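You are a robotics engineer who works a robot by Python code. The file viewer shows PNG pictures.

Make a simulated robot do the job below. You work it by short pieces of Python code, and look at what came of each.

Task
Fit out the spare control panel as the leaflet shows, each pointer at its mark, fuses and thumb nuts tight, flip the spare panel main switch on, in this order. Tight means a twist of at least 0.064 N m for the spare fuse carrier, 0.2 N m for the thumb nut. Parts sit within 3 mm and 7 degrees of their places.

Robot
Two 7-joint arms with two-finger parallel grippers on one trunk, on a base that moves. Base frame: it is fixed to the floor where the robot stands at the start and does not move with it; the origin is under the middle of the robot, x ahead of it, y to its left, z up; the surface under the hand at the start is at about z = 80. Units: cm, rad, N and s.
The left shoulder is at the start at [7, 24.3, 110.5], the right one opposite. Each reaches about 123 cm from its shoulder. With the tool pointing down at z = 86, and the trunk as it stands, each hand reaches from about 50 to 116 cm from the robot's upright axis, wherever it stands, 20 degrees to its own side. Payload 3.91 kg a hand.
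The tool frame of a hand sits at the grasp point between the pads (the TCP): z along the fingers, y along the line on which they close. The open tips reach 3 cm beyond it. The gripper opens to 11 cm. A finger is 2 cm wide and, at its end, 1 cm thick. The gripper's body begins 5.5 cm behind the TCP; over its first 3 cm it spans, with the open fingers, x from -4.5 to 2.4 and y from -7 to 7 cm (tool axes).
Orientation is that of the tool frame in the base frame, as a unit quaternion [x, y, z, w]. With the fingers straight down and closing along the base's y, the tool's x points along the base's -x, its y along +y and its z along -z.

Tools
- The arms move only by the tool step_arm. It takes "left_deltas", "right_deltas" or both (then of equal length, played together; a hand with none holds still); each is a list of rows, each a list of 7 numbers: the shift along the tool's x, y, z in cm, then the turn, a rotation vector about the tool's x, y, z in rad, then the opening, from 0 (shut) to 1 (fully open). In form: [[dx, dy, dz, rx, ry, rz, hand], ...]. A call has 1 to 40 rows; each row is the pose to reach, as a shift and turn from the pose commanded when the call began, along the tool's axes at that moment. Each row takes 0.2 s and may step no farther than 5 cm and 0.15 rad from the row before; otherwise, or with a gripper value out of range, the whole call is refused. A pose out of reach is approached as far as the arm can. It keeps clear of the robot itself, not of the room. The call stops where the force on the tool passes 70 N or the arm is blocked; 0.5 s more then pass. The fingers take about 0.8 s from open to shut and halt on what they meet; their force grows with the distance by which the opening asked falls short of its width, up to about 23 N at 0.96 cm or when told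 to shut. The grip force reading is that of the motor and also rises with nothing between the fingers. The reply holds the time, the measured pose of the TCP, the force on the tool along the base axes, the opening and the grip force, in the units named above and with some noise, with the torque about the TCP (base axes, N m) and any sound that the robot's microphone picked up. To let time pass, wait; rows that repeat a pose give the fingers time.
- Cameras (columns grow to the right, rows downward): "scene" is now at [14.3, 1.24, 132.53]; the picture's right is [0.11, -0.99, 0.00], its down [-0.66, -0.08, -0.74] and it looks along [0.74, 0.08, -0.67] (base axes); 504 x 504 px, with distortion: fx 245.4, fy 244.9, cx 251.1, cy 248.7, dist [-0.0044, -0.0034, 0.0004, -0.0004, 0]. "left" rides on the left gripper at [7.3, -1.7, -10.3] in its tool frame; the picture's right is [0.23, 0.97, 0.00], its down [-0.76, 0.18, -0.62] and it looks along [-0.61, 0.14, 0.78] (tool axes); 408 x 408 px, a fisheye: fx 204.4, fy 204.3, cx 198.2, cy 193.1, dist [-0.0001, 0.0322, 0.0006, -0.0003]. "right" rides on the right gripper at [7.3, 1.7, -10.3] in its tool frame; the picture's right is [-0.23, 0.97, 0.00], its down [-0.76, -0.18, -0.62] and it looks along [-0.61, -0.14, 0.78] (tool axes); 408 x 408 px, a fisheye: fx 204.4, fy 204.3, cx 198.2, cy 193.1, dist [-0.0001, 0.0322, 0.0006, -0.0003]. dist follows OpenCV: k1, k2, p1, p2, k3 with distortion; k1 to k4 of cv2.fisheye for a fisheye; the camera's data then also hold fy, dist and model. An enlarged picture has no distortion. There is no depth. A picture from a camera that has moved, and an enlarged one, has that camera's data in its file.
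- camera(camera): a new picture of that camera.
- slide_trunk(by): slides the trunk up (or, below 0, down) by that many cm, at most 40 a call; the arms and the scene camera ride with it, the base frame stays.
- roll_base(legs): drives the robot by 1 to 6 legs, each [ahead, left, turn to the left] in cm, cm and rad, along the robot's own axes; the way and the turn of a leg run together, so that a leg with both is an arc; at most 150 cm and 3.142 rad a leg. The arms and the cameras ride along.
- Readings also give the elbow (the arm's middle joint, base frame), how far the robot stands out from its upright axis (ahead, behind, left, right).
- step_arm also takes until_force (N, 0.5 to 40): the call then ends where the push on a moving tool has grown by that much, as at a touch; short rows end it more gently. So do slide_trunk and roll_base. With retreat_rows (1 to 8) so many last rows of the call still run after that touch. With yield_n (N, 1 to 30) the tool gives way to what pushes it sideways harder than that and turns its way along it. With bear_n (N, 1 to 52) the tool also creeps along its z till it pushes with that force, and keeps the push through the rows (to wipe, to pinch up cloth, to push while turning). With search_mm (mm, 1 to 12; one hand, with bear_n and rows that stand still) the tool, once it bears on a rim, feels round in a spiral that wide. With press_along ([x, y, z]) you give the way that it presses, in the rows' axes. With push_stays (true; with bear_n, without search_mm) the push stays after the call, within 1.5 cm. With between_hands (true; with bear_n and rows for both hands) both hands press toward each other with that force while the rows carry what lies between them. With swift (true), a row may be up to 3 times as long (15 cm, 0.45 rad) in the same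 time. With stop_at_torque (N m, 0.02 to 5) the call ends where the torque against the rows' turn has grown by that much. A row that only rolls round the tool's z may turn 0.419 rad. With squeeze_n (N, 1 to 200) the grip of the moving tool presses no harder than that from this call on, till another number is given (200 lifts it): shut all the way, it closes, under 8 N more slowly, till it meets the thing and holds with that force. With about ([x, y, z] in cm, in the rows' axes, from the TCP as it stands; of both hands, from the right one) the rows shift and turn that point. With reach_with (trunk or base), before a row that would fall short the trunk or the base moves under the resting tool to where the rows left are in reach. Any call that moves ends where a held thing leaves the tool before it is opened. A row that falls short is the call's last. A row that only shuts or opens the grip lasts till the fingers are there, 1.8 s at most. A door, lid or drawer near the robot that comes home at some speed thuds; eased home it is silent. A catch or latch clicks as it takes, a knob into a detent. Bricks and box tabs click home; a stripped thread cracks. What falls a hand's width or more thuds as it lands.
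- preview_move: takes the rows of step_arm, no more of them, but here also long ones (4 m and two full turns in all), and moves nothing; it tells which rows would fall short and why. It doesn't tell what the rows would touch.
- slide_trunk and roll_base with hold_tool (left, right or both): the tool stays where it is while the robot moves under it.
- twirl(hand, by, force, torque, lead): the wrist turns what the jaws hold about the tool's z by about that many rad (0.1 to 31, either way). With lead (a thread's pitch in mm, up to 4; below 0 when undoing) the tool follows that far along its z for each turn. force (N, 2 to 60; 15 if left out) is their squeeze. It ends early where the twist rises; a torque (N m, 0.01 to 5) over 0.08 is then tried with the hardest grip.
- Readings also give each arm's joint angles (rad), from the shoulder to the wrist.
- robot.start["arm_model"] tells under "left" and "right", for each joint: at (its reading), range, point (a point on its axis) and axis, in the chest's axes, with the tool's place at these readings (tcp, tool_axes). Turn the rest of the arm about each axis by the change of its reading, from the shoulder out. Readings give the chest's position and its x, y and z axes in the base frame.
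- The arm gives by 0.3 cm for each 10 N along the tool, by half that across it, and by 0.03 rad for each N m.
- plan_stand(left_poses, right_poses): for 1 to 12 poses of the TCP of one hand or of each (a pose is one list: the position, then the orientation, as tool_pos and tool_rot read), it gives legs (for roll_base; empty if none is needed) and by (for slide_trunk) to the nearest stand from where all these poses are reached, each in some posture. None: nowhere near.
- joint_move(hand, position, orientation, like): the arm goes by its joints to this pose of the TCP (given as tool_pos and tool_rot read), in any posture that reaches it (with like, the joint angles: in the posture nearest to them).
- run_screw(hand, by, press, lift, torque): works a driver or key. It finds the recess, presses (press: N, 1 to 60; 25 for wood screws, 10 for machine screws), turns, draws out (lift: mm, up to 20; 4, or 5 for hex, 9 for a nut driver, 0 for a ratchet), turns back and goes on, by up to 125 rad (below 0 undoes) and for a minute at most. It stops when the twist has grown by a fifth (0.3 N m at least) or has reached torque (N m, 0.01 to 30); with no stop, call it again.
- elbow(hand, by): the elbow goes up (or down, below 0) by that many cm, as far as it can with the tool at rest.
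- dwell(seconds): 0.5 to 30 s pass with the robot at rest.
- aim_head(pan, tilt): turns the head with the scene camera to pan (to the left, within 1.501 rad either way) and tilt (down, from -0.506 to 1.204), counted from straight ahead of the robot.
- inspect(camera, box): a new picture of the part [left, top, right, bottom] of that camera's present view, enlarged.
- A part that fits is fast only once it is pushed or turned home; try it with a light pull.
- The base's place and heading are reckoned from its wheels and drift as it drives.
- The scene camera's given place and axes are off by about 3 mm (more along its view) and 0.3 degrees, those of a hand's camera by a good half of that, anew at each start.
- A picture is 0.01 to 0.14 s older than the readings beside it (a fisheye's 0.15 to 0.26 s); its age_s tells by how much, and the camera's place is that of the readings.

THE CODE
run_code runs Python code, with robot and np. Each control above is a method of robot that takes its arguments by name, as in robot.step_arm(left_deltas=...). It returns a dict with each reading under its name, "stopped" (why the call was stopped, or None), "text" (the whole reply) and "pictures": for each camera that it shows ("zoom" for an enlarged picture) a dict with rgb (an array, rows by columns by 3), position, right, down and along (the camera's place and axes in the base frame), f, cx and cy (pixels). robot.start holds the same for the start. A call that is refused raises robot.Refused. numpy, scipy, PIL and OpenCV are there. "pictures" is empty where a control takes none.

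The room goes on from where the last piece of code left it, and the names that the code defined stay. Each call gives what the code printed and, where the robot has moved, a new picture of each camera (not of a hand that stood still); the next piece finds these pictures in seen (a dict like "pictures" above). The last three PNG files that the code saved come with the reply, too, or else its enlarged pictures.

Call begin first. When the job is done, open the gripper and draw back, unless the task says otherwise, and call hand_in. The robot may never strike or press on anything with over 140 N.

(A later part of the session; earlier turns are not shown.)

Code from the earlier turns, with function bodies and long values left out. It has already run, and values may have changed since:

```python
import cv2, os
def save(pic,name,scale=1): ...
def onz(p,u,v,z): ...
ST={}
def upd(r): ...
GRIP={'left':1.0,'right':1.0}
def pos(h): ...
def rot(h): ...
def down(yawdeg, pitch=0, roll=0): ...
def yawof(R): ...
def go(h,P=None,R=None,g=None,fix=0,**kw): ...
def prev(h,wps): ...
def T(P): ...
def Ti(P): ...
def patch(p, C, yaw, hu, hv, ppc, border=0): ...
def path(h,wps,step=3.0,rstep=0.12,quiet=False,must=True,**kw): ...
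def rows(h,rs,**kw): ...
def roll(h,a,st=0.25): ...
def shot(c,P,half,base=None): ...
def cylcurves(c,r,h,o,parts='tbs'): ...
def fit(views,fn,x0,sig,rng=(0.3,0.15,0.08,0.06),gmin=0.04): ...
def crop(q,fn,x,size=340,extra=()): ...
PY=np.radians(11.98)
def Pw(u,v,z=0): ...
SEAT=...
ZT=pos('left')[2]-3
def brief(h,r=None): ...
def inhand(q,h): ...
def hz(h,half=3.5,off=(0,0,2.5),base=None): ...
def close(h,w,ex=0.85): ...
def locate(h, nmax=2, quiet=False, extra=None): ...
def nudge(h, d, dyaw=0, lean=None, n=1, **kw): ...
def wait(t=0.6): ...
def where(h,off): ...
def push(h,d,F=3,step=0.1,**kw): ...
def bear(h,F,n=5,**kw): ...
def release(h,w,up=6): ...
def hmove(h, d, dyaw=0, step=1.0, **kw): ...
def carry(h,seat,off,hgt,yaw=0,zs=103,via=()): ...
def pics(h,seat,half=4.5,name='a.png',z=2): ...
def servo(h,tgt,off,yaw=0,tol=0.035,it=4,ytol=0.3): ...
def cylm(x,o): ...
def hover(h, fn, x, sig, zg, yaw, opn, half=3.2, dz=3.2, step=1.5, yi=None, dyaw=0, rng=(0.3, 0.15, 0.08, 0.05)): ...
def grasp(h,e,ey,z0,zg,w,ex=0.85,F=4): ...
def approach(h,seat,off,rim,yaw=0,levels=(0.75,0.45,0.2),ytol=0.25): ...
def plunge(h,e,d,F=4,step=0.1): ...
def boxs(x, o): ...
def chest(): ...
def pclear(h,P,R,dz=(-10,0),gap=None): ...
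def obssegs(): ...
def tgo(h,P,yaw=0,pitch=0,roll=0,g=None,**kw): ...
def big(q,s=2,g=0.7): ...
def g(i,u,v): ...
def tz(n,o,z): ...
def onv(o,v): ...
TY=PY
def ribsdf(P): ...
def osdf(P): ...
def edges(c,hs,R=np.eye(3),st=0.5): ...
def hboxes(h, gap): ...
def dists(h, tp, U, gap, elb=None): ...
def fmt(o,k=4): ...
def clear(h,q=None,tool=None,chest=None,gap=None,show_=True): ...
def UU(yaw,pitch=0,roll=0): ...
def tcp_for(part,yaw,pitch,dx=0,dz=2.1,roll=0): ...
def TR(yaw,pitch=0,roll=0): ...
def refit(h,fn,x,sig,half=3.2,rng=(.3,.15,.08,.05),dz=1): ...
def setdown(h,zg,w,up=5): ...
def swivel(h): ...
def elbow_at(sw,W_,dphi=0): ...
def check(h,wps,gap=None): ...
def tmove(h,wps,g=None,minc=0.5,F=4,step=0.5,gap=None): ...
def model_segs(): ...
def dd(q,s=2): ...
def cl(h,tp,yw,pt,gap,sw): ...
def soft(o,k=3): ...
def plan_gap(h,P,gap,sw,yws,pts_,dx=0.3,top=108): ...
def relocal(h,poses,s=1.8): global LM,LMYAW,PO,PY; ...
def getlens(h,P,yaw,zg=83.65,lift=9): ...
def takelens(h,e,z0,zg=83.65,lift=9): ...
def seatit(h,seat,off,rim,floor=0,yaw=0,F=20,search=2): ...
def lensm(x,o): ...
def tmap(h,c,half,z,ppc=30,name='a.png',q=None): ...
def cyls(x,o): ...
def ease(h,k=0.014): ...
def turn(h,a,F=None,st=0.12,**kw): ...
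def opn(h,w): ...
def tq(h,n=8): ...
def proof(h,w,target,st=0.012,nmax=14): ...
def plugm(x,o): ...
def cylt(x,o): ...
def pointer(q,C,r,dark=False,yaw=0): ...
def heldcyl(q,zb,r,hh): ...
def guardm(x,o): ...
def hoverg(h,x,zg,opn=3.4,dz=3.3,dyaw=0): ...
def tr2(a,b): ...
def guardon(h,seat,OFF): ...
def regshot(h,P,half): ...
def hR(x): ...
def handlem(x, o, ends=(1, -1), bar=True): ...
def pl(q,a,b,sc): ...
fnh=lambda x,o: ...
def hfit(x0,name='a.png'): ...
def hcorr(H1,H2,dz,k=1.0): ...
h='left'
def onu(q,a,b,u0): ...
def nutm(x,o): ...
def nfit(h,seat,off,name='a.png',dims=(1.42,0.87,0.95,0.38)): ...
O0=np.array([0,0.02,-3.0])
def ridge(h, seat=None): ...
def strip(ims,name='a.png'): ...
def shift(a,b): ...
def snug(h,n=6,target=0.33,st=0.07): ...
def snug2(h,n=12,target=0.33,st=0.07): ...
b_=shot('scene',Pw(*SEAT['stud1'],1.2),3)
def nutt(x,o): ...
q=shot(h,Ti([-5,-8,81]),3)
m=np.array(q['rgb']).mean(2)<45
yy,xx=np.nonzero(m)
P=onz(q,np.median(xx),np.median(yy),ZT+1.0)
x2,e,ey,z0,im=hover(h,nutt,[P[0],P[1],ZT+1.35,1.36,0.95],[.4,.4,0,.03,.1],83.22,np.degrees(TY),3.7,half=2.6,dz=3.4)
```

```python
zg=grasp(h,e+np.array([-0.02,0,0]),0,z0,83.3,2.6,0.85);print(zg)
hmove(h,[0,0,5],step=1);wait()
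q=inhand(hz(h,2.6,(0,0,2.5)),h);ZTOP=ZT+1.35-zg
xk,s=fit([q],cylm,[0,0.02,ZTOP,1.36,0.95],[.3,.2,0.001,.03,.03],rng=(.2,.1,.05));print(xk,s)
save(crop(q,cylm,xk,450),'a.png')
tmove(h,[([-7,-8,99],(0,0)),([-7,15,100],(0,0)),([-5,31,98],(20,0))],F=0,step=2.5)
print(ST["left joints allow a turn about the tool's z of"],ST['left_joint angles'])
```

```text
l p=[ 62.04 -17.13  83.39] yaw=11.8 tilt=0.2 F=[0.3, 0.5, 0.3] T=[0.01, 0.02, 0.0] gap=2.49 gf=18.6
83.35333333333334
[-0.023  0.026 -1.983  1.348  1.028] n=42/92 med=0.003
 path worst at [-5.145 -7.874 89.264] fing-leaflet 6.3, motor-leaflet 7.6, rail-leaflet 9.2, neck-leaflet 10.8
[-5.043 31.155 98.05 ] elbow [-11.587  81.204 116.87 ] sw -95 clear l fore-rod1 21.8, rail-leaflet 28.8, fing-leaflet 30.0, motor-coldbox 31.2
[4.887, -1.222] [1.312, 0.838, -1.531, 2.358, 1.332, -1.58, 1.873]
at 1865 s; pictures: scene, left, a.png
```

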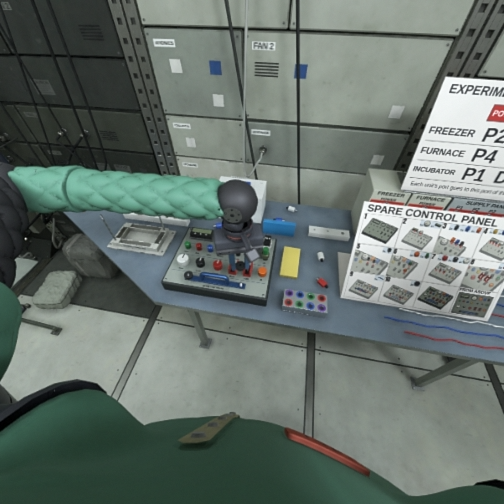

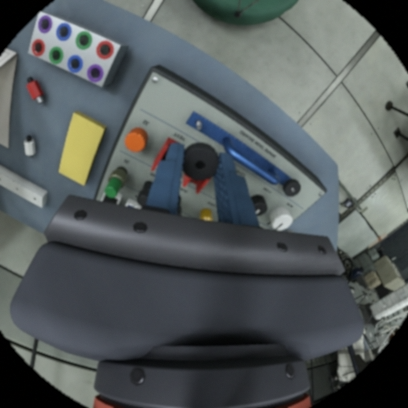

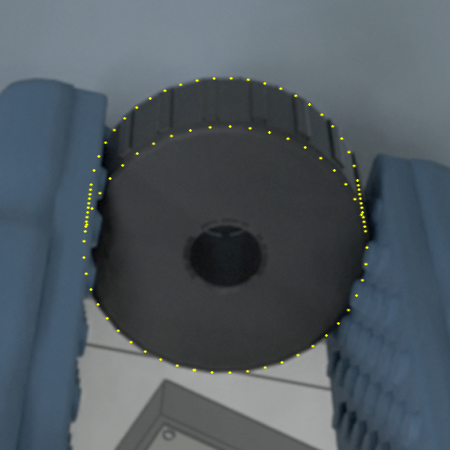

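```python
OFF=np.array([-0.15,0.0,ZT-zg]);YN=72
carry(h,SEAT['stud2'],OFF,3.3,YN,zs=96);wait()
e,cur=approach(h,SEAT['stud2'],OFF,2.2,YN)
r=plunge(h,e,cur[2]-0.75,F=3,step=0.07);c=where(h,OFF)
pics(h,SEAT['stud2'],3.0,z=2.0)
```

```text
l p=[54.05 21.55 91.41] yaw=84.2 tilt=0.2 F=[0.0, 0.0, -0.6] T=[0.02, 0.02, 0.02] gap=2.49 gf=18.5
clear l fore-rod1 19.5, cam-leaflet 25.5, rail-coldbox 27.7, arm-leaflet 27.8
 n=6 err [ 0.052 -0.177] above rim 1.31 yaw 0.04 lean [-0.123 -0.137]
 n=6 err [ 0.082 -0.038] above rim 0.79 yaw 0.02 lean [-0.062 -0.188]
 n=7 err [-0.043 -0.058] above rim 0.45 yaw 0.04 lean [-0.09  -0.144]
 n=6 err [-0.01   0.066] above rim 0.23 yaw 0.01 lean [-0.07 -0.18]
l p=[54.3  21.49 88.94] yaw=84.2 tilt=0.1 F=[-2.7, -0.3, -0.6] T=[0.0, 0.07, 0.0] gap=2.49 gf=18.8 | stopped in row 19 (left hand): the force on the tool changed by as much as was asked
 part at [-5.634 -8.795  1.182] n 6 yaw 71.98 F [-3.4, 0.2, -0.2]
at 1880 s; pictures: scene, left, a.png
```

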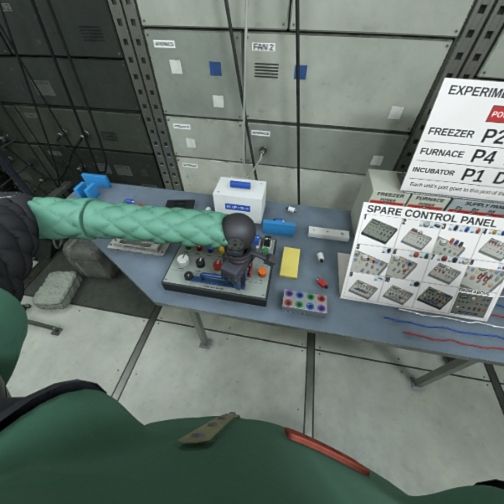

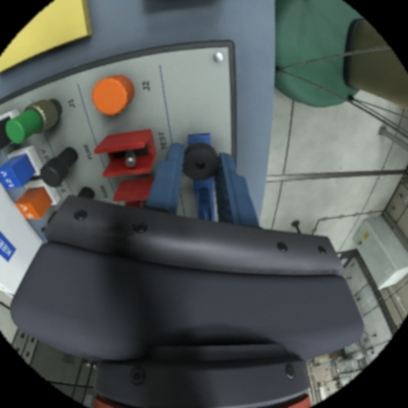

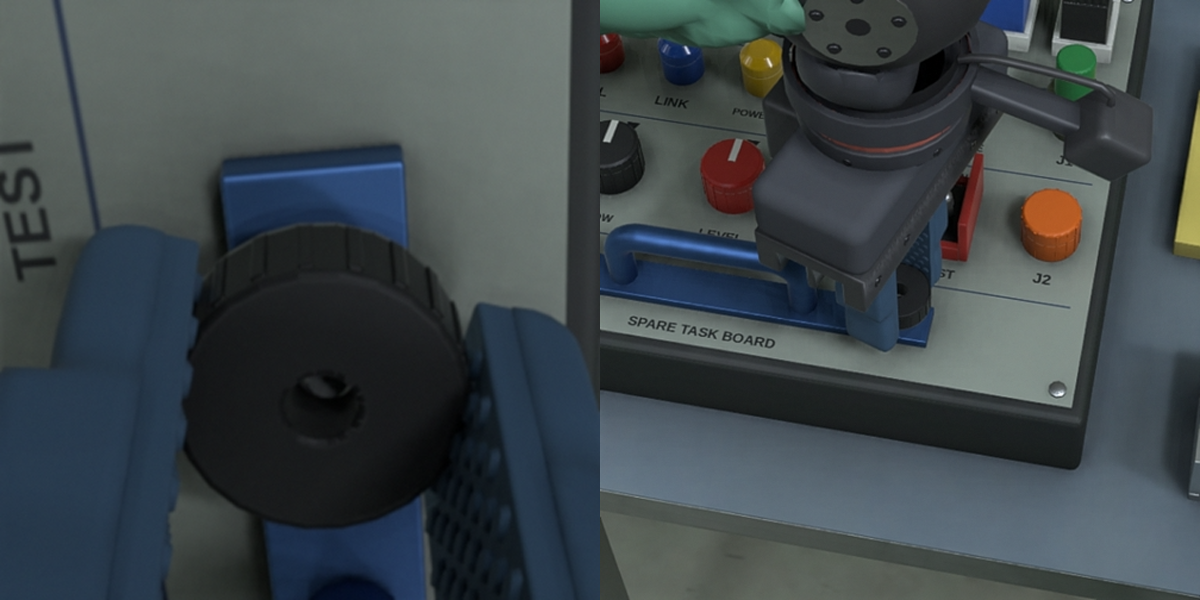

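```python
ease(h);r=bear(h,4,10);c=where(h,OFF);ease(h)
rows(h,[[0,0,-0.08,0,0,0,GRIP[h]]]*2);opn(h,3.25)
cur,o=servo(h,[*SEAT['stud2'],1.15],O0,YN,tol=0.035,it=4)
close(h,2.6,0.7);ease(h,0.01)
r=bear(h,4,6);c0=where(h,O0)
r=turn(h,1.4,4.5,stop_at_torque=0.15);print(r['stopped'])
r=turn(h,1.4,4.5,stop_at_torque=0.15);print(r['stopped']);c2=where(h,O0)
pics(h,SEAT['stud2'],2.5,z=1.5)
```

```text
ease [-2.1 -0.4  1.1] -> [0.6, 0.2, -0.5]
l p=[54.17 21.34 88.57] yaw=84.2 tilt=0.2 F=[-3.5, 0.4, 3.3] T=[0.01, 0.1, -0.04] gap=2.49 gf=18.2
 part at [-5.707 -8.787  0.833] n 6 yaw 71.96 F [-4.1, 0.3, 4.7]
 ease [-2.4 -0.3  3.8] -> [-3.4, 0.3, 3.9]
 servo n=6 err [-0.084 -0.158  0.011] yaw 0.03 lean [ 0.199 -0.259]
 servo n=6 err [ 0.024 -0.038  0.043] yaw 0.04 lean [ 0.187 -0.229]
 servo n=5 err [ 0.031  0.069 -0.017] yaw 0.05 lean [ 0.169 -0.291]
 servo n=6 err [-0.04   0.062  0.018] yaw 0.04 lean [ 0.165 -0.268]
l p=[54.18 21.37 88.74] yaw=84.1 tilt=0.2 F=[-4.0, 3.0, 3.5] T=[0.05, 0.05, -0.01] gap=2.55 gf=14.0
 ease [-4.5  4.1  1.9] -> [-3.8, 3.3, 1.5]
l p=[54.18 21.37 88.74] yaw=84.1 tilt=0.2 F=[-5.2, 3.4, 4.4] T=[0.05, 0.08, 0.0] gap=2.55 gf=13.7
 part at [-5.703 -8.722  1.219] n 6 yaw 71.94 F [-5.3, 4.0, 3.7]
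l p=[54.32 21.2  88.68] yaw=4.2 tilt=0.1 F=[0.1, 1.8, 4.6] T=[0.01, 0.0, 0.01] gap=2.55 gf=14.4
None
l p=[54.04 21.08 88.72] yaw=-76.0 tilt=0.2 F=[0.1, -5.1, 3.0] T=[-0.09, 0.1, 0.0] gap=2.55 gf=14.0
None
 part at [-5.664 -8.869  1.147] n 6 yaw -88.18 F [-0.3, -3.9, 3.3]
at 1904 s; pictures: scene, left, a.png
```

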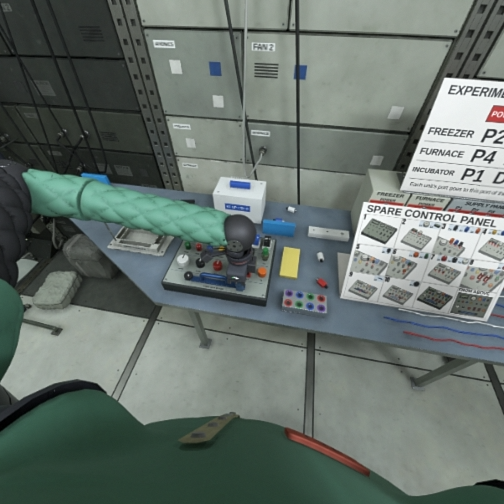

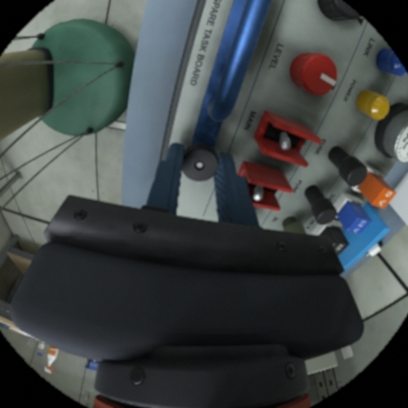

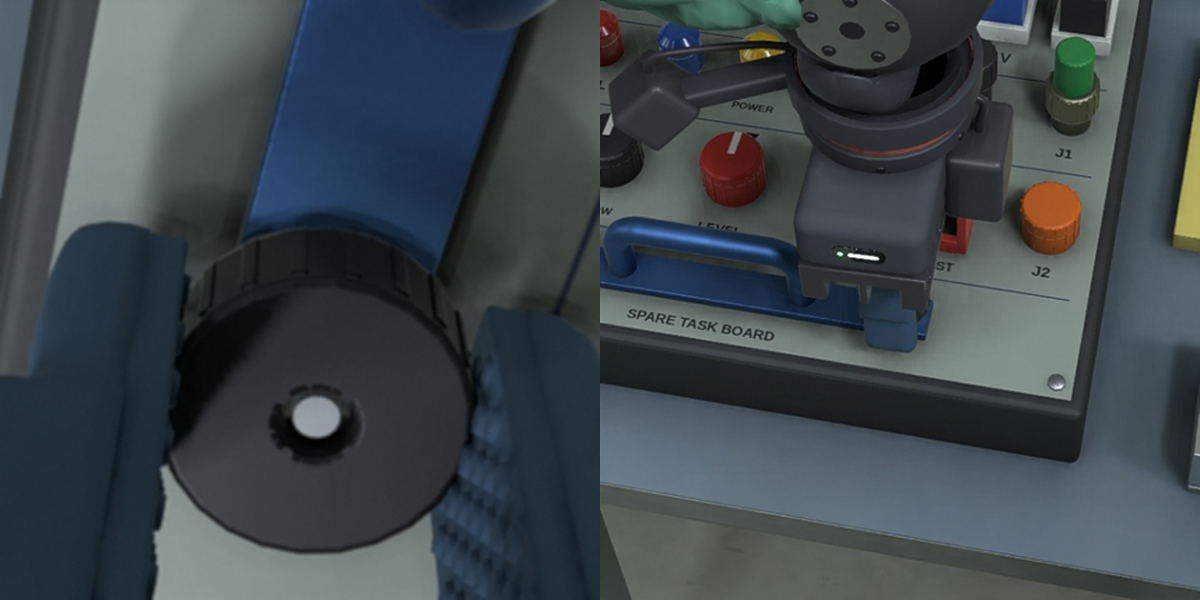

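```python
tot=2.8
def stroke(h,seat,back,a,z,tq_=0.14):
    opn(h,3.25);roll(h,-back,0.3)
    cur,o=servo(h,[*seat,z],O0,YN,tol=0.06,it=2,ytol=1.5)
    close(h,2.6,0.65);y0=ST[h+'_joint angles'][6];n=int(np.ceil(a/0.16))
    r=rows(h,[[0,0,0.016*a*i/n,0,0,a*i/n,GRIP[h]] for i in range(1,n+1)],stop_at_torque=tq_);brief(h,r)
    return abs(ST[h+'_joint angles'][6]-y0),r['stopped']
rows(h,[[0,0,-0.08,0,0,0,GRIP[h]]]*2)
back=2.8
for k in range(4):
    back,st_=stroke(h,SEAT['stud2'],back,4.0,max(0.7,1.12-0.016*tot));tot+=back;print('total %.1f'%tot,st_,T(ST['left_elbow']))
    if st_: break
clear(h);pics(h,SEAT['stud2'],2.5,z=1.5)
```

```text
servo n=6 err [-0.035 -0.039  0.017] yaw 0.02 lean [ 0.007 -0.286]
l p=[54.05 21.28 88.54] yaw=84.0 tilt=0.3 F=[-2.5, -0.2, 0.5] T=[-0.03, -0.03, -0.02] gap=2.61 gf=13.7
l p=[54.11 21.18 88.44] yaw=-145.2 tilt=0.5 F=[-5.9, -2.8, 0.2] T=[-0.13, 0.04, 0.06] gap=2.61 gf=14.0
total 6.7 None [ -9.279  79.457 120.91 ]
 servo n=8 err [-0.015 -0.032  0.039] yaw 6.18 lean [-0.145 -0.171]
 servo n=6 err [-0.078  0.021  0.01 ] yaw 0.19 lean [-0.053 -0.296]
l p=[54.08 21.22 88.54] yaw=84.2 tilt=0.1 F=[-4.0, 1.5, 1.1] T=[-0.03, 0.03, -0.02] gap=2.56 gf=15.5
l p=[54.04 21.24 88.53] yaw=-145.0 tilt=0.4 F=[1.0, 0.8, 0.5] T=[-0.01, -0.03, -0.02] gap=2.57 gf=15.0
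total 10.6 None [ -9.35   79.605 120.93 ]
 servo n=8 err [-0.003  0.005 -0.129] yaw 6.41 lean [ 0.058 -0.048]
 servo n=6 err [0.009 0.02  0.021] yaw 0.40 lean [ 0.197 -0.147]
l p=[54.09 21.24 88.59] yaw=84.2 tilt=0.2 F=[-0.9, 0.4, 0.1] T=[0.0, 0.02, -0.01] gap=2.56 gf=13.9
l p=[53.97 21.32 88.35] yaw=-145.1 tilt=0.2 F=[1.2, 1.4, 1.5] T=[0.03, -0.07, 0.04] gap=2.54 gf=12.9
total 14.5 None [ -9.332  79.304 121.24 ]
 servo n=9 err [ 0.023 -0.025  0.072] yaw 6.71 lean [0.16  0.149]
 servo n=5 err [-0.102 -0.015  0.186] yaw 0.16 lean [0.252 0.044]
l p=[54.07 21.27 88.23] yaw=84.3 tilt=0.0 F=[-3.1, 0.1, 1.4] T=[-0.04, -0.09, 0.03] gap=2.60 gf=14.1
l p=[54.18 21.27 88.26] yaw=-144.7 tilt=0.2 F=[-5.8, -2.3, -0.1] T=[-0.08, 0.17, 0.04] gap=2.59 gf=13.2
total 18.3 None [ -9.462  79.608 121.   ]
clear l fore-rod1 23.4, cam-coldbox 25.6, rail-leaflet 26.7, arm-coldbox 27.5
at 1956 s; pictures: scene, left, a.png
```

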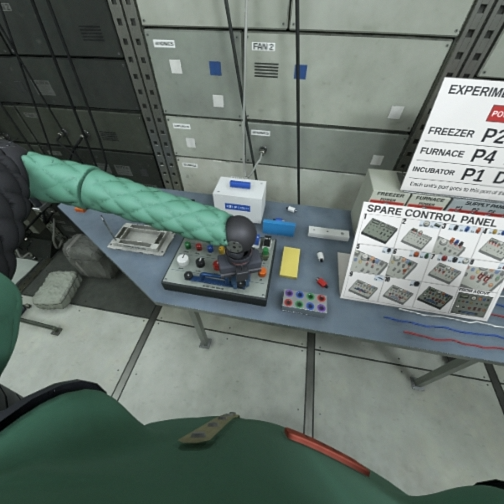

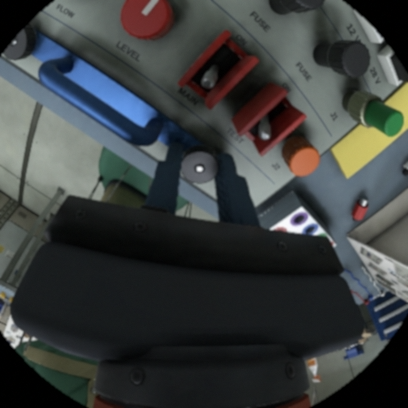

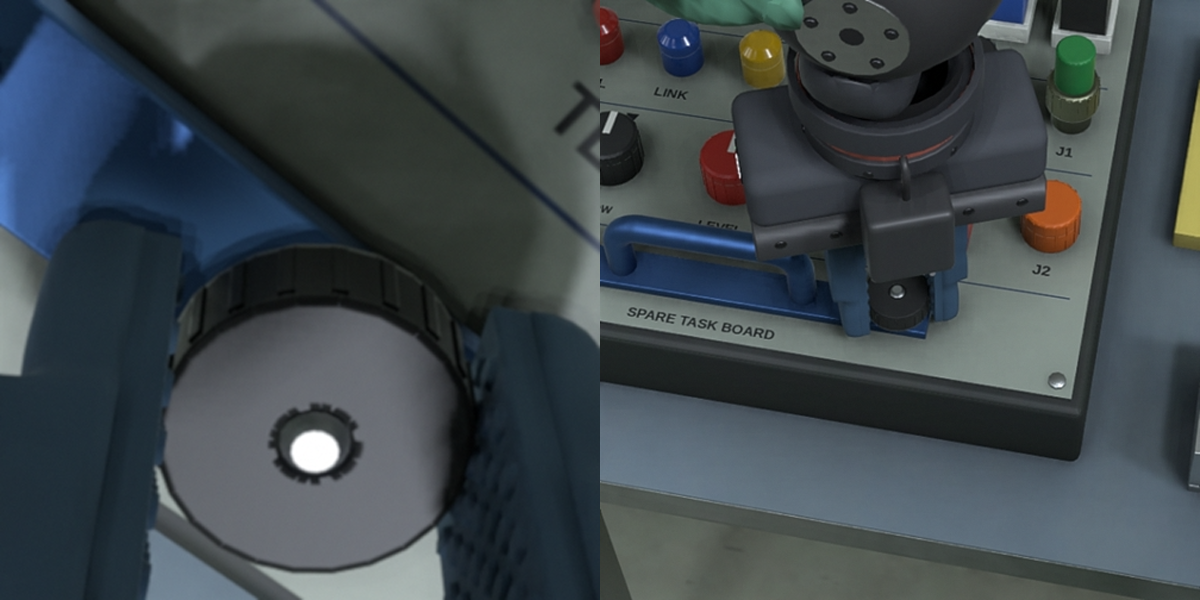

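```python
def stroke(h,seat,back,a,z,tq_=0.14):
    opn(h,3.25);rows(h,[[0,0,-0.1,0,0,0,GRIP[h]]]);roll(h,-back,0.3)
    cur,o=servo(h,[*seat,z],O0,YN,tol=0.05,it=3,ytol=1.5)
    close(h,2.6,0.95);y0=yawof(rot(h));n=int(np.ceil(a/0.12))
    r=rows(h,[[0,0,0.01*a*i/n,0,0,a*i/n,GRIP[h]] for i in range(1,n+1)],stop_at_torque=tq_);brief(h,r)
    return np.radians((y0-yawof(rot(h)))%360),r['stopped']
back=4.0
for k in range(3):
    back,st_=stroke(h,SEAT['stud2'],back,4.0,0.8,0.17);tot+=back;print('total %.1f'%tot,st_)
    if st_: break
c=where(h,O0);pics(h,SEAT['stud2'],2.5,z=1.5)
```

```text
servo n=6 err [ 0.034  0.034 -0.02 ] yaw -0.24 lean [ 0.145 -0.208]
l p=[54.21 21.26 88.39] yaw=84.3 tilt=0.3 F=[-3.2, 0.7, 1.1] T=[0.04, 0.02, 0.0] gap=2.56 gf=22.7
l p=[54.22 21.21 88.4 ] yaw=-145.0 tilt=0.2 F=[-3.6, -0.1, 1.3] T=[-0.04, 0.1, 0.05] gap=2.56 gf=21.9
total 22.3 None
 servo n=5 err [ 0.008 -0.032 -0.079] yaw -0.39 lean [ 0.202 -0.245]
l p=[54.1  21.33 88.52] yaw=84.6 tilt=0.2 F=[-0.4, -0.5, -0.1] T=[-0.03, -0.12, -0.01] gap=2.53 gf=20.3
l p=[54.22 21.26 88.5 ] yaw=-76.5 tilt=0.2 F=[0.8, 1.1, 0.8] T=[-0.02, 0.03, -0.09] gap=2.52 gf=19.5 | stopped in row 25 (left hand): the torque grew by the amount asked; the commanded pose is now the measured one
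total 25.2 stopped in row 25 (left hand): the torque grew by the amount asked; the commanded pose is now the measured one
 part at [-5.67  -8.804  0.911] n 6 yaw -88.54 F [0.6, 1.6, 0.9]
at 1986 s; pictures: scene, left, a.png
```

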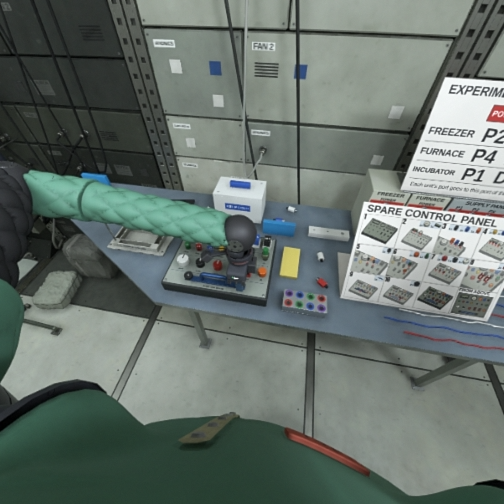

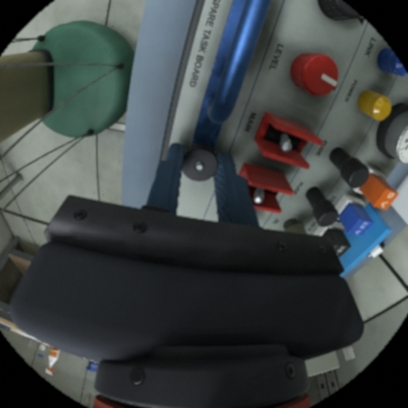

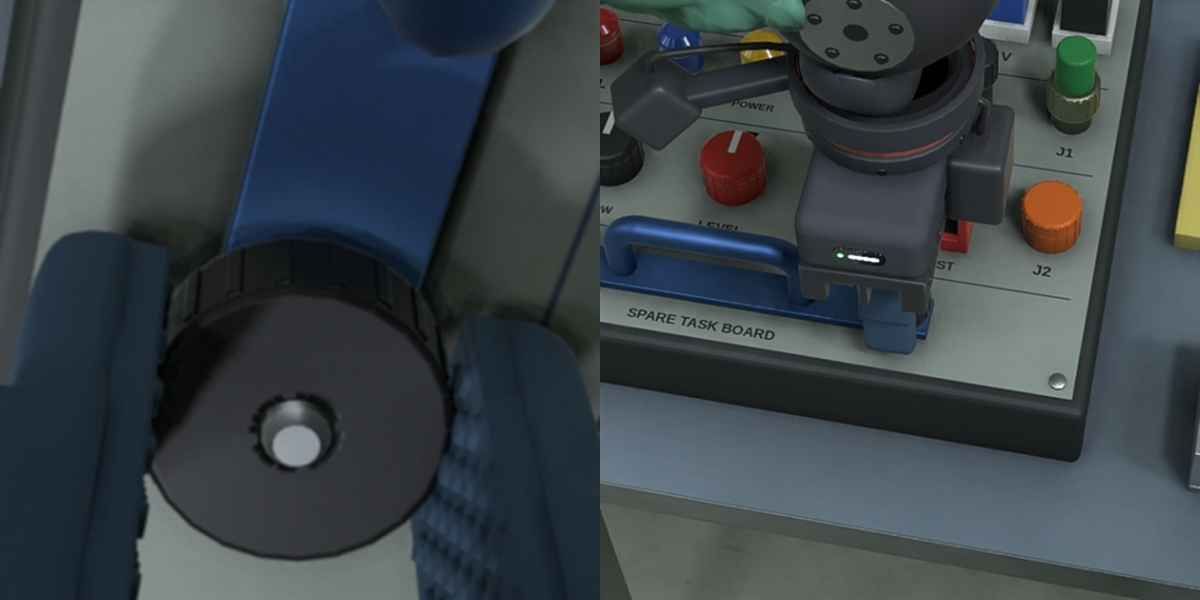

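```python
opn(h,3.25);roll(h,-2.8,0.3)
cur,o=servo(h,[*SEAT['stud2'],0.65],O0,YN,tol=0.04,it=4,ytol=1.5)
rows(h,[[0,0,0,0,0,0,0]]*2);brief(h,wait(0.5));ZTOP=-1.8
tt=snug2(h,n=16,target=0.33)
```

```text
servo n=4 err [ 0.037  0.04  -0.266] yaw -0.19 lean [0.307 0.062]
 servo n=4 err [-0.005  0.048  0.105] yaw -0.13 lean [0.26 0.09]
 servo n=4 err [ 0.036 -0.043 -0.074] yaw -0.12 lean [0.28  0.043]
 servo n=6 err [-0.03  -0.039 -0.155] yaw -0.17 lean [0.327 0.034]
l p=[54.15 21.26 88.3 ] yaw=84.3 tilt=0.5 F=[-1.5, -0.6, 0.0] T=[0.0, 0.06, 0.01] gap=2.61 gf=23.5
  twist 0.19 rest 0.10 [-2.9, 1.2, 1.1] gap 2.61 gf 23.2 slip 0.8 of 4.0 deg 
  twist 0.13 rest 0.07 [-4.7, 2.3, 1.1] gap 2.61 gf 23.2 slip 2.2 of 4.0 deg 
  twist 0.14 rest 0.09 [-5.9, -0.6, 1.9] gap 2.58 gf 23.2 slip 3.5 of 4.0 deg 
  twist 0.05 rest 0.02 [-4.1, -1.2, 0.1] gap 2.59 gf 22.3 slip 3.8 of 4.0 deg 
  twist 0.05 rest -0.03 [-2.0, 0.9, 1.1] gap 2.53 gf 23.3 slip 4.5 of 4.0 deg 
  twist 0.12 rest 0.06 [-2.7, 0.7, 0.4] gap 2.51 gf 23.3 slip 2.0 of 4.0 deg 
  twist 0.19 rest 0.09 [-4.1, 0.0, 1.4] gap 2.51 gf 23.3 slip 0.5 of 4.0 deg 
  twist 0.21 rest 0.05 [-5.0, 0.4, 0.8] gap 2.51 gf 23.6 slip 0.5 of 4.0 deg 
  twist 0.16 rest 0.10 [-3.1, 0.0, 0.9] gap 2.51 gf 22.9 slip 0.0 of 4.0 deg 
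  twist 0.21 rest 0.11 [-2.2, -0.6, 0.4] gap 2.51 gf 22.9 slip 0.5 of 4.0 deg 
  twist 0.21 rest 0.11 [-3.4, -1.4, 0.2] gap 2.51 gf 23.2 slip 0.2 of 4.0 deg 
  twist 0.22 rest 0.07 [-3.1, 0.8, 1.3] gap 2.51 gf 22.3 slip 0.2 of 4.0 deg 
  twist 0.23 rest 0.17 [-3.8, 1.2, -0.2] gap 2.51 gf 23.0 slip 0.5 of 4.0 deg 
  twist 0.22 rest 0.07 [-3.9, -0.1, 0.8] gap 2.51 gf 22.3 slip 0.0 of 4.0 deg 
  twist 0.25 rest 0.14 [-4.5, -0.3, 0.0] gap 2.51 gf 23.2 slip 0.2 of 4.0 deg 
  twist 0.24 rest 0.11 [-0.4, -0.8, 1.0] gap 2.51 gf 22.7 slip 0.0 of 4.0 deg 
nut turned 44.7 deg
at 2012 s; pictures: scene, left, a.png
```

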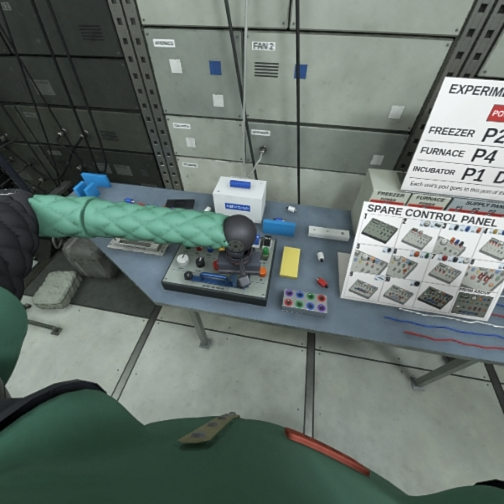

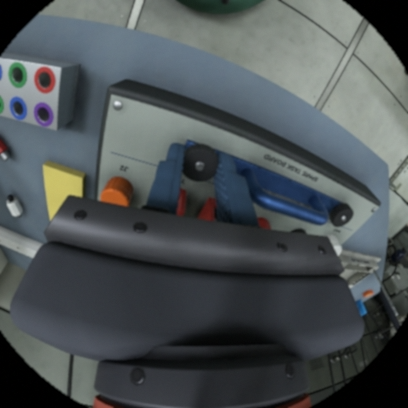

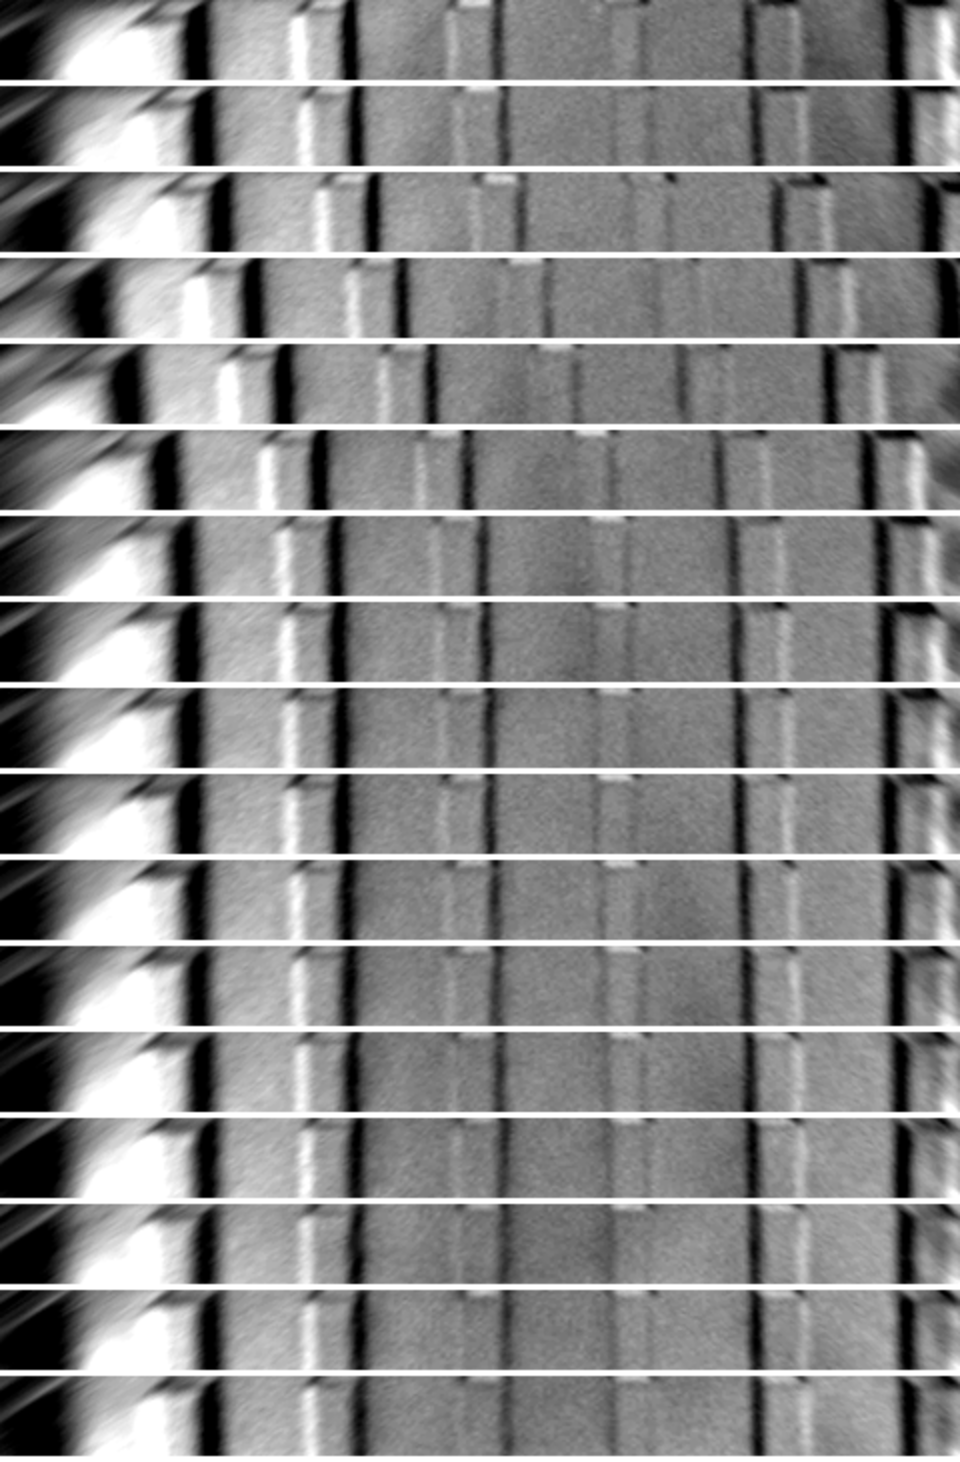

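```python
tt=snug2(h,n=12,target=0.33)
save(np.zeros((10,10,3),np.uint8),'a.png')
```

```text
twist 0.24 rest 0.10 [3.3, -3.3, 0.8] gap 2.51 gf 22.7 slip -0.2 of 4.0 deg 
  twist 0.27 rest 0.22 [1.2, -0.6, 0.9] gap 2.51 gf 23.1 slip 0.0 of 4.0 deg 
  twist 0.31 rest 0.09 [1.2, -0.1, 0.6] gap 2.51 gf 22.9 slip 0.2 of 4.0 deg 
  twist 0.27 rest 0.12 [0.1, 1.2, -0.3] gap 2.51 gf 23.0 slip -0.2 of 4.0 deg 
  twist 0.29 rest 0.13 [0.0, -0.8, 2.0] gap 2.51 gf 23.0 slip 0.5 of 4.0 deg 
  twist 0.35 rest 0.14 [1.3, 0.0, 0.2] gap 2.51 gf 23.4 slip -0.2 of 4.0 deg 
nut turned 24.1 deg
at 2018 s; pictures: scene, left, a.png
```

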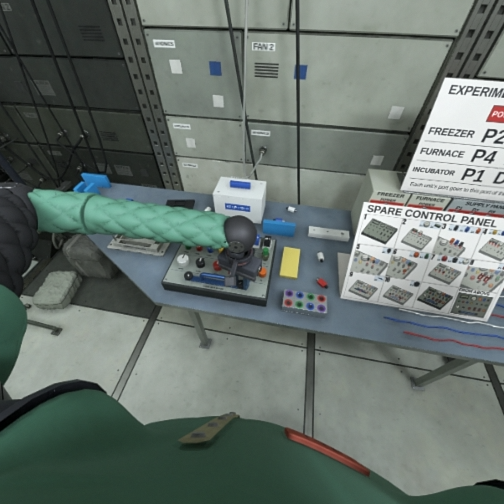

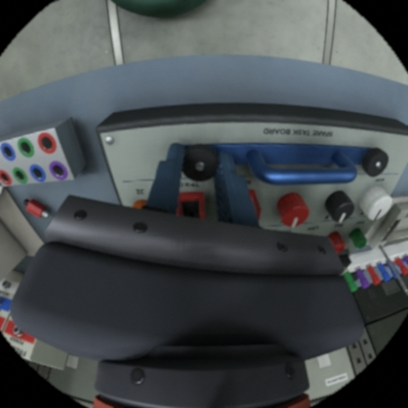

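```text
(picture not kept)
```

```python
release(h,3.25,7)
go(h,Pw(9,0,20),down(np.degrees(PY)),step=2.5,quiet=True);wait();clear(h)
qs=[shot(h,Pw(u_,v_,1),8.5) for u_,v_ in ((8.5,7),(8.5,-8.5),(-3,7),(-3,-8.5))]
tp,U,n,o=locate(h,extra=qs);qs=o[-4:]
mos_=None
for q in qs[::-1]:
    im,ok=patch(q,Pw(3.2,-1,1.0),PY,13.5,18,36)
    mos_=im if mos_ is None else np.where(ok[...,None],im,mos_)
save((255*(mos_/255.)**0.8).astype(np.uint8),'a.png')
go(h,Pw(-2,22,22),down(np.degrees(PY)),step=3,quiet=True);wait()
b_=shot('scene',Pw(3,-1,1),17.5);save(cv2.resize(b_['rgb'],(1100,1100),interpolation=cv2.INTER_CUBIC),'b.png')
```

```text
l p=[54.05 21.46 95.31] yaw=-4.2 tilt=0.2 F=[0.6, -0.3, 0.4] T=[-0.01, -0.02, -0.01] gap=3.20 gf=0.1
clear l fing-coldbox 19.7, motor-coldbox 22.6, rail-coldbox 23.7, fore-rod1 25.7
locate n=48 panel [ 9.083 -0.156 19.934] yaw 0.20 lean [0.218 0.001] vs reading [ 0.032 -0.039  0.104]
at 2027 s; pictures: scene, left, a.png, b.png
```

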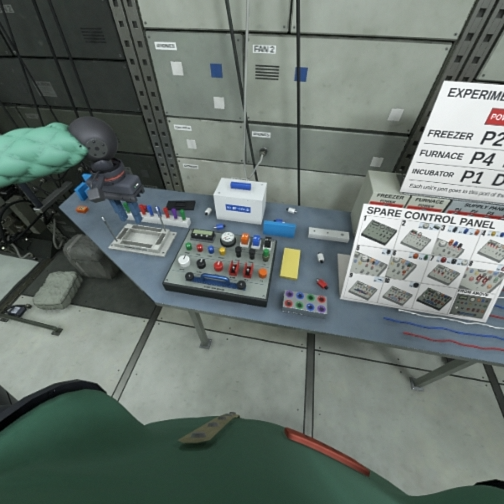

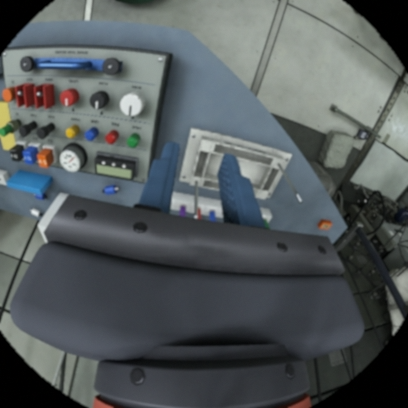

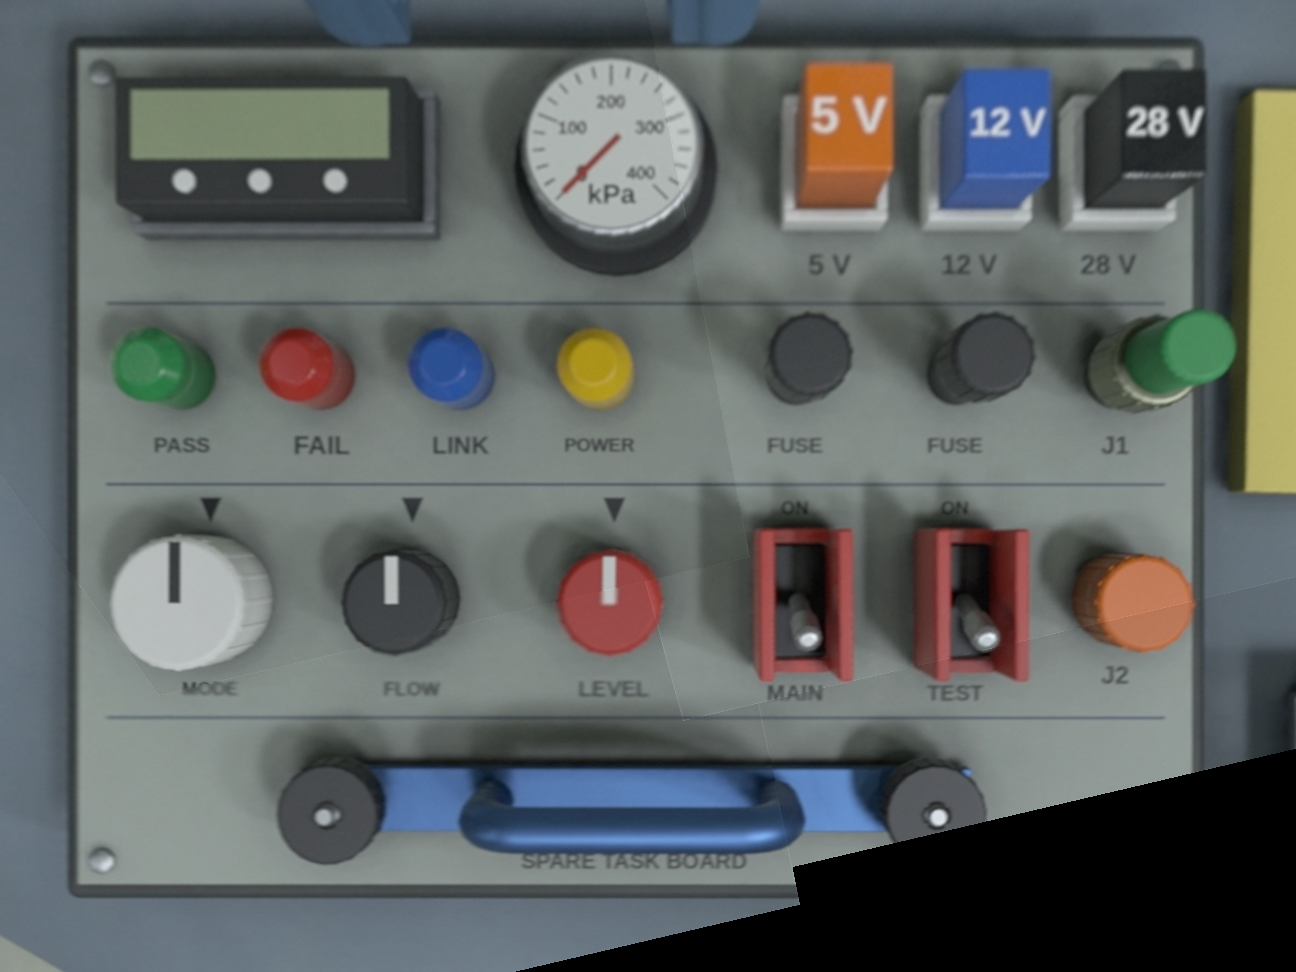

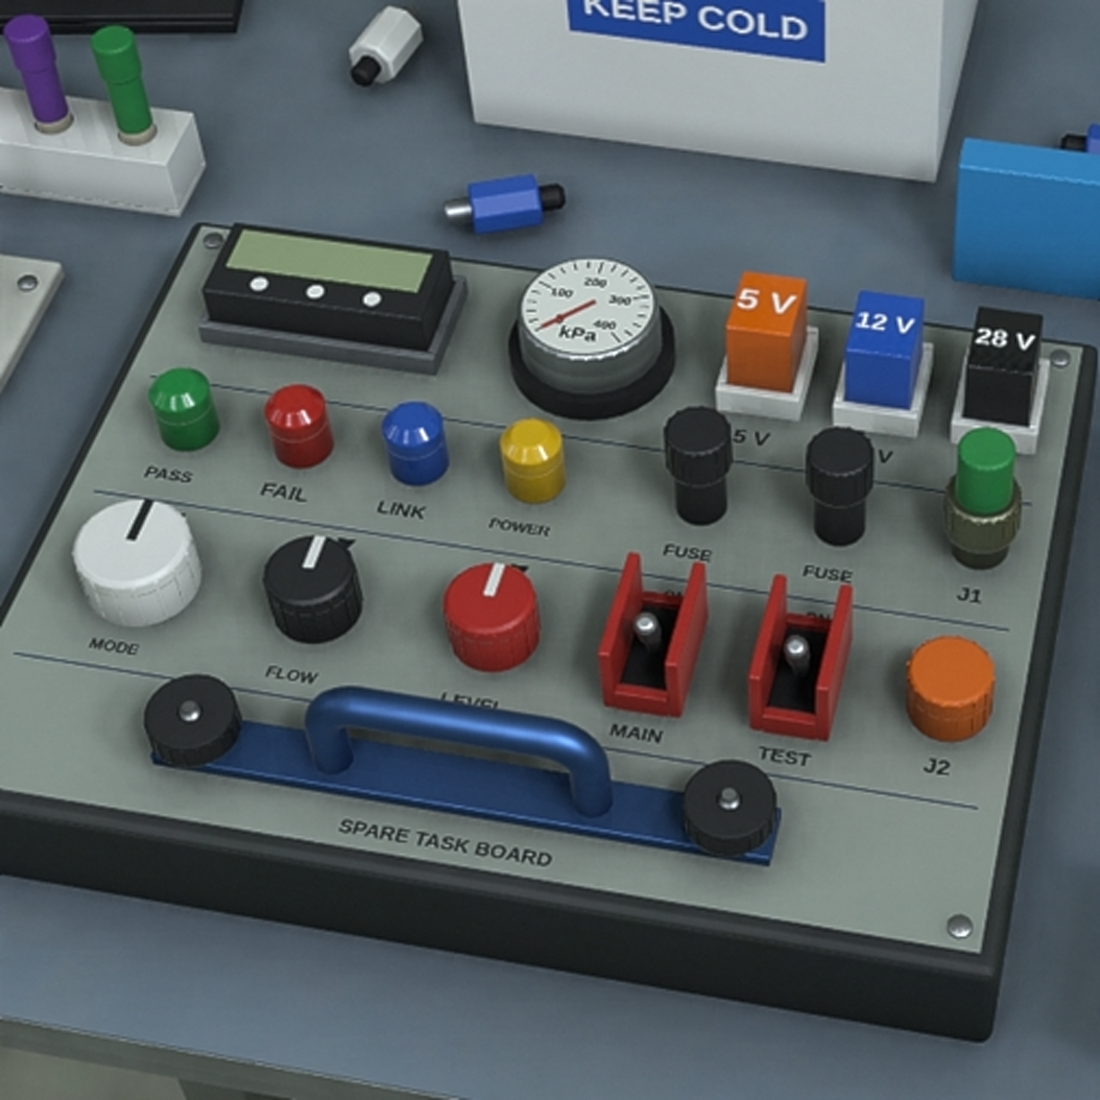

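```python
R=down(np.degrees(PY));path(h,[(Pw(-2.7,-3.95,14),R,1.5/11),(Pw(-2.7,-3.95,8.2),R,1.5/11)],step=2.5,quiet=True);wait()
Ot=np.array([0,0.0,-3.0])
cur,o=servo(h,[-2.75,-3.95,3.9],Ot,0,tol=0.06,it=4)
print(ST['left_finger_gap']);pics(h,SEAT['main'],4,z=2.5)
```

```text
servo n=12 err [ 0.157 -0.121 -1.442] yaw 0.22 lean [-0.131  0.072]
 servo n=9 err [-0.01   0.007  0.012] yaw 0.22 lean [-0.08   0.094]
1.52
at 2033 s; pictures: scene, left, a.png
```

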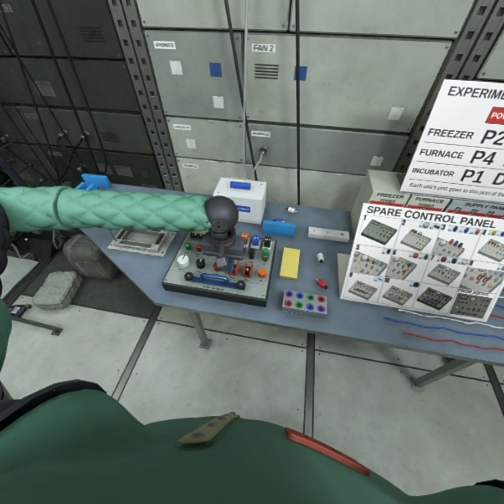

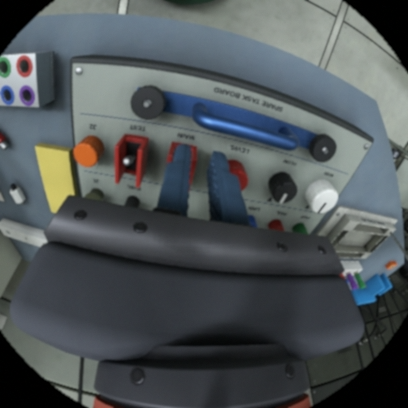

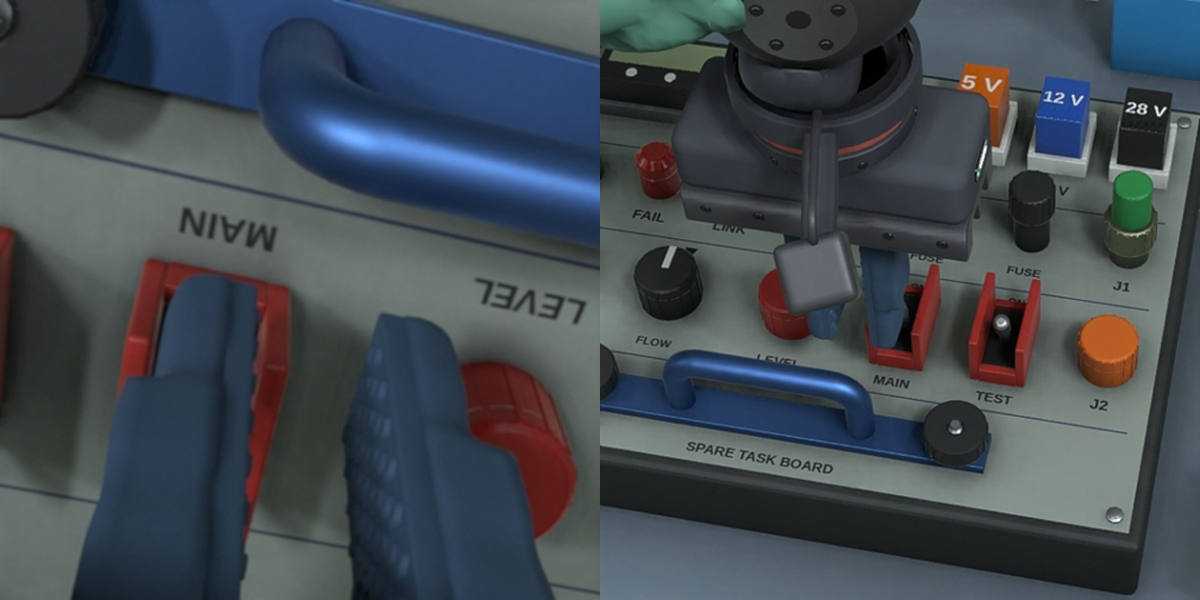

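```python
r=push(h,1.8,F=2.5,step=0.15);c=where(h,Ot)
pics(h,SEAT['main'],3.5,z=2.2)
```

```text
l p=[56.03 26.5  89.54] yaw=11.9 tilt=0.2 F=[0.5, 0.1, -0.6] T=[-0.02, -0.01, 0.0] gap=1.52 gf=0.2
 part at [-2.708 -4.07   1.938] n 7 yaw -0.23 F [-0.3, 0.1, 0.2]
at 2036 s; pictures: scene, left, a.png
```

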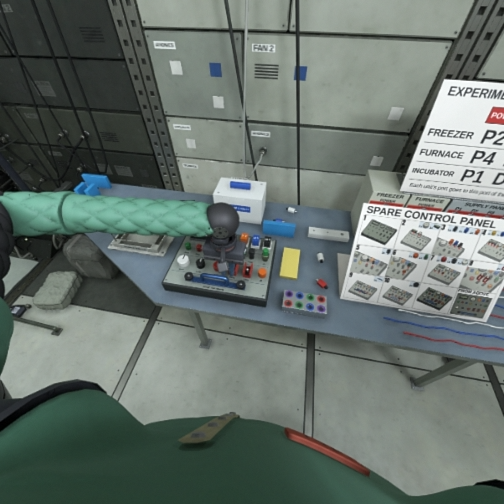

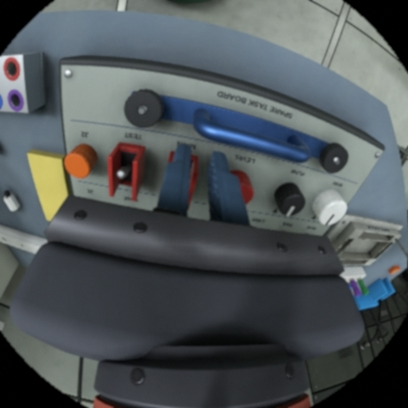

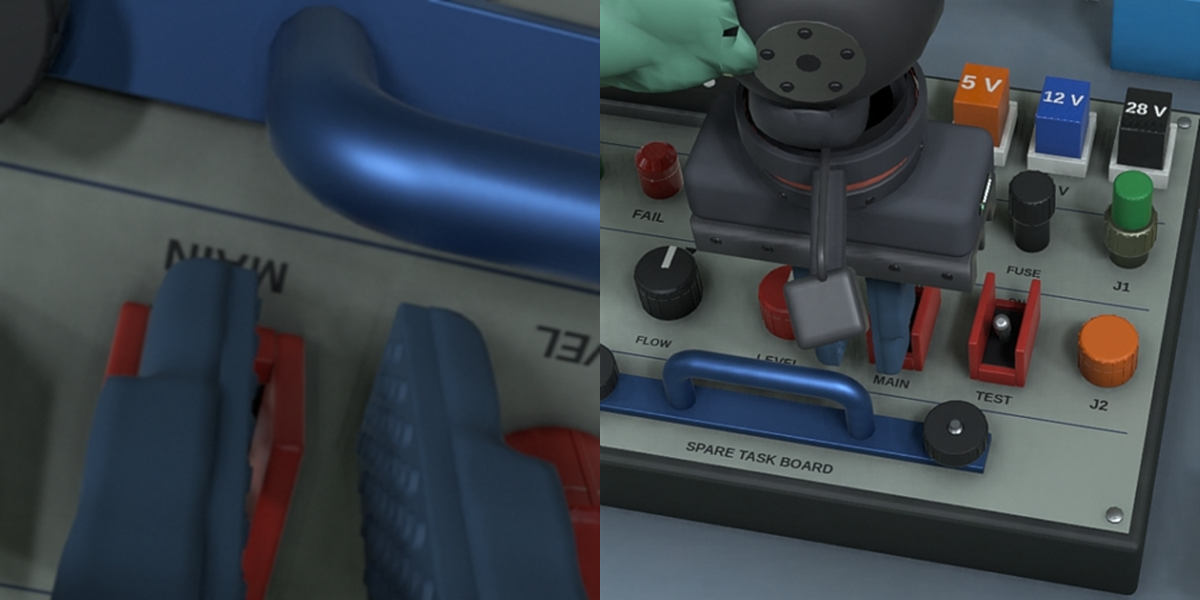

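```python
nudge(h,[0,0.1,0.1]);wait(0.5)
r=nudge(h,[1.9,0,0],n=19,until_force=8);brief(h,r);c=where(h,Ot)
nudge(h,[-0.5,0,0],n=3,until_force=4);r=push(h,-3.0,F=4,step=0.3);nudge(h,[4,0,4],n=4);wait()
pics(h,(0,-7.5),5,z=2.2)
```

```text
l p=[58.   27.04 89.64] yaw=11.9 tilt=0.2 F=[-1.3, -0.5, 0.2] T=[0.01, 0.05, 0.02] gap=1.51 gf=0.0 | heard: click
 part at [-0.803 -3.947  2.193] n 11 yaw -0.29 F [-3.2, 0.2, 1.6]
l p=[57.35 26.93 92.64] yaw=11.9 tilt=0.3 F=[0.2, 0.3, 0.6] T=[-0.02, -0.02, -0.02] gap=1.52 gf=0.0
at 2048 s; pictures: scene, left, a.png
```

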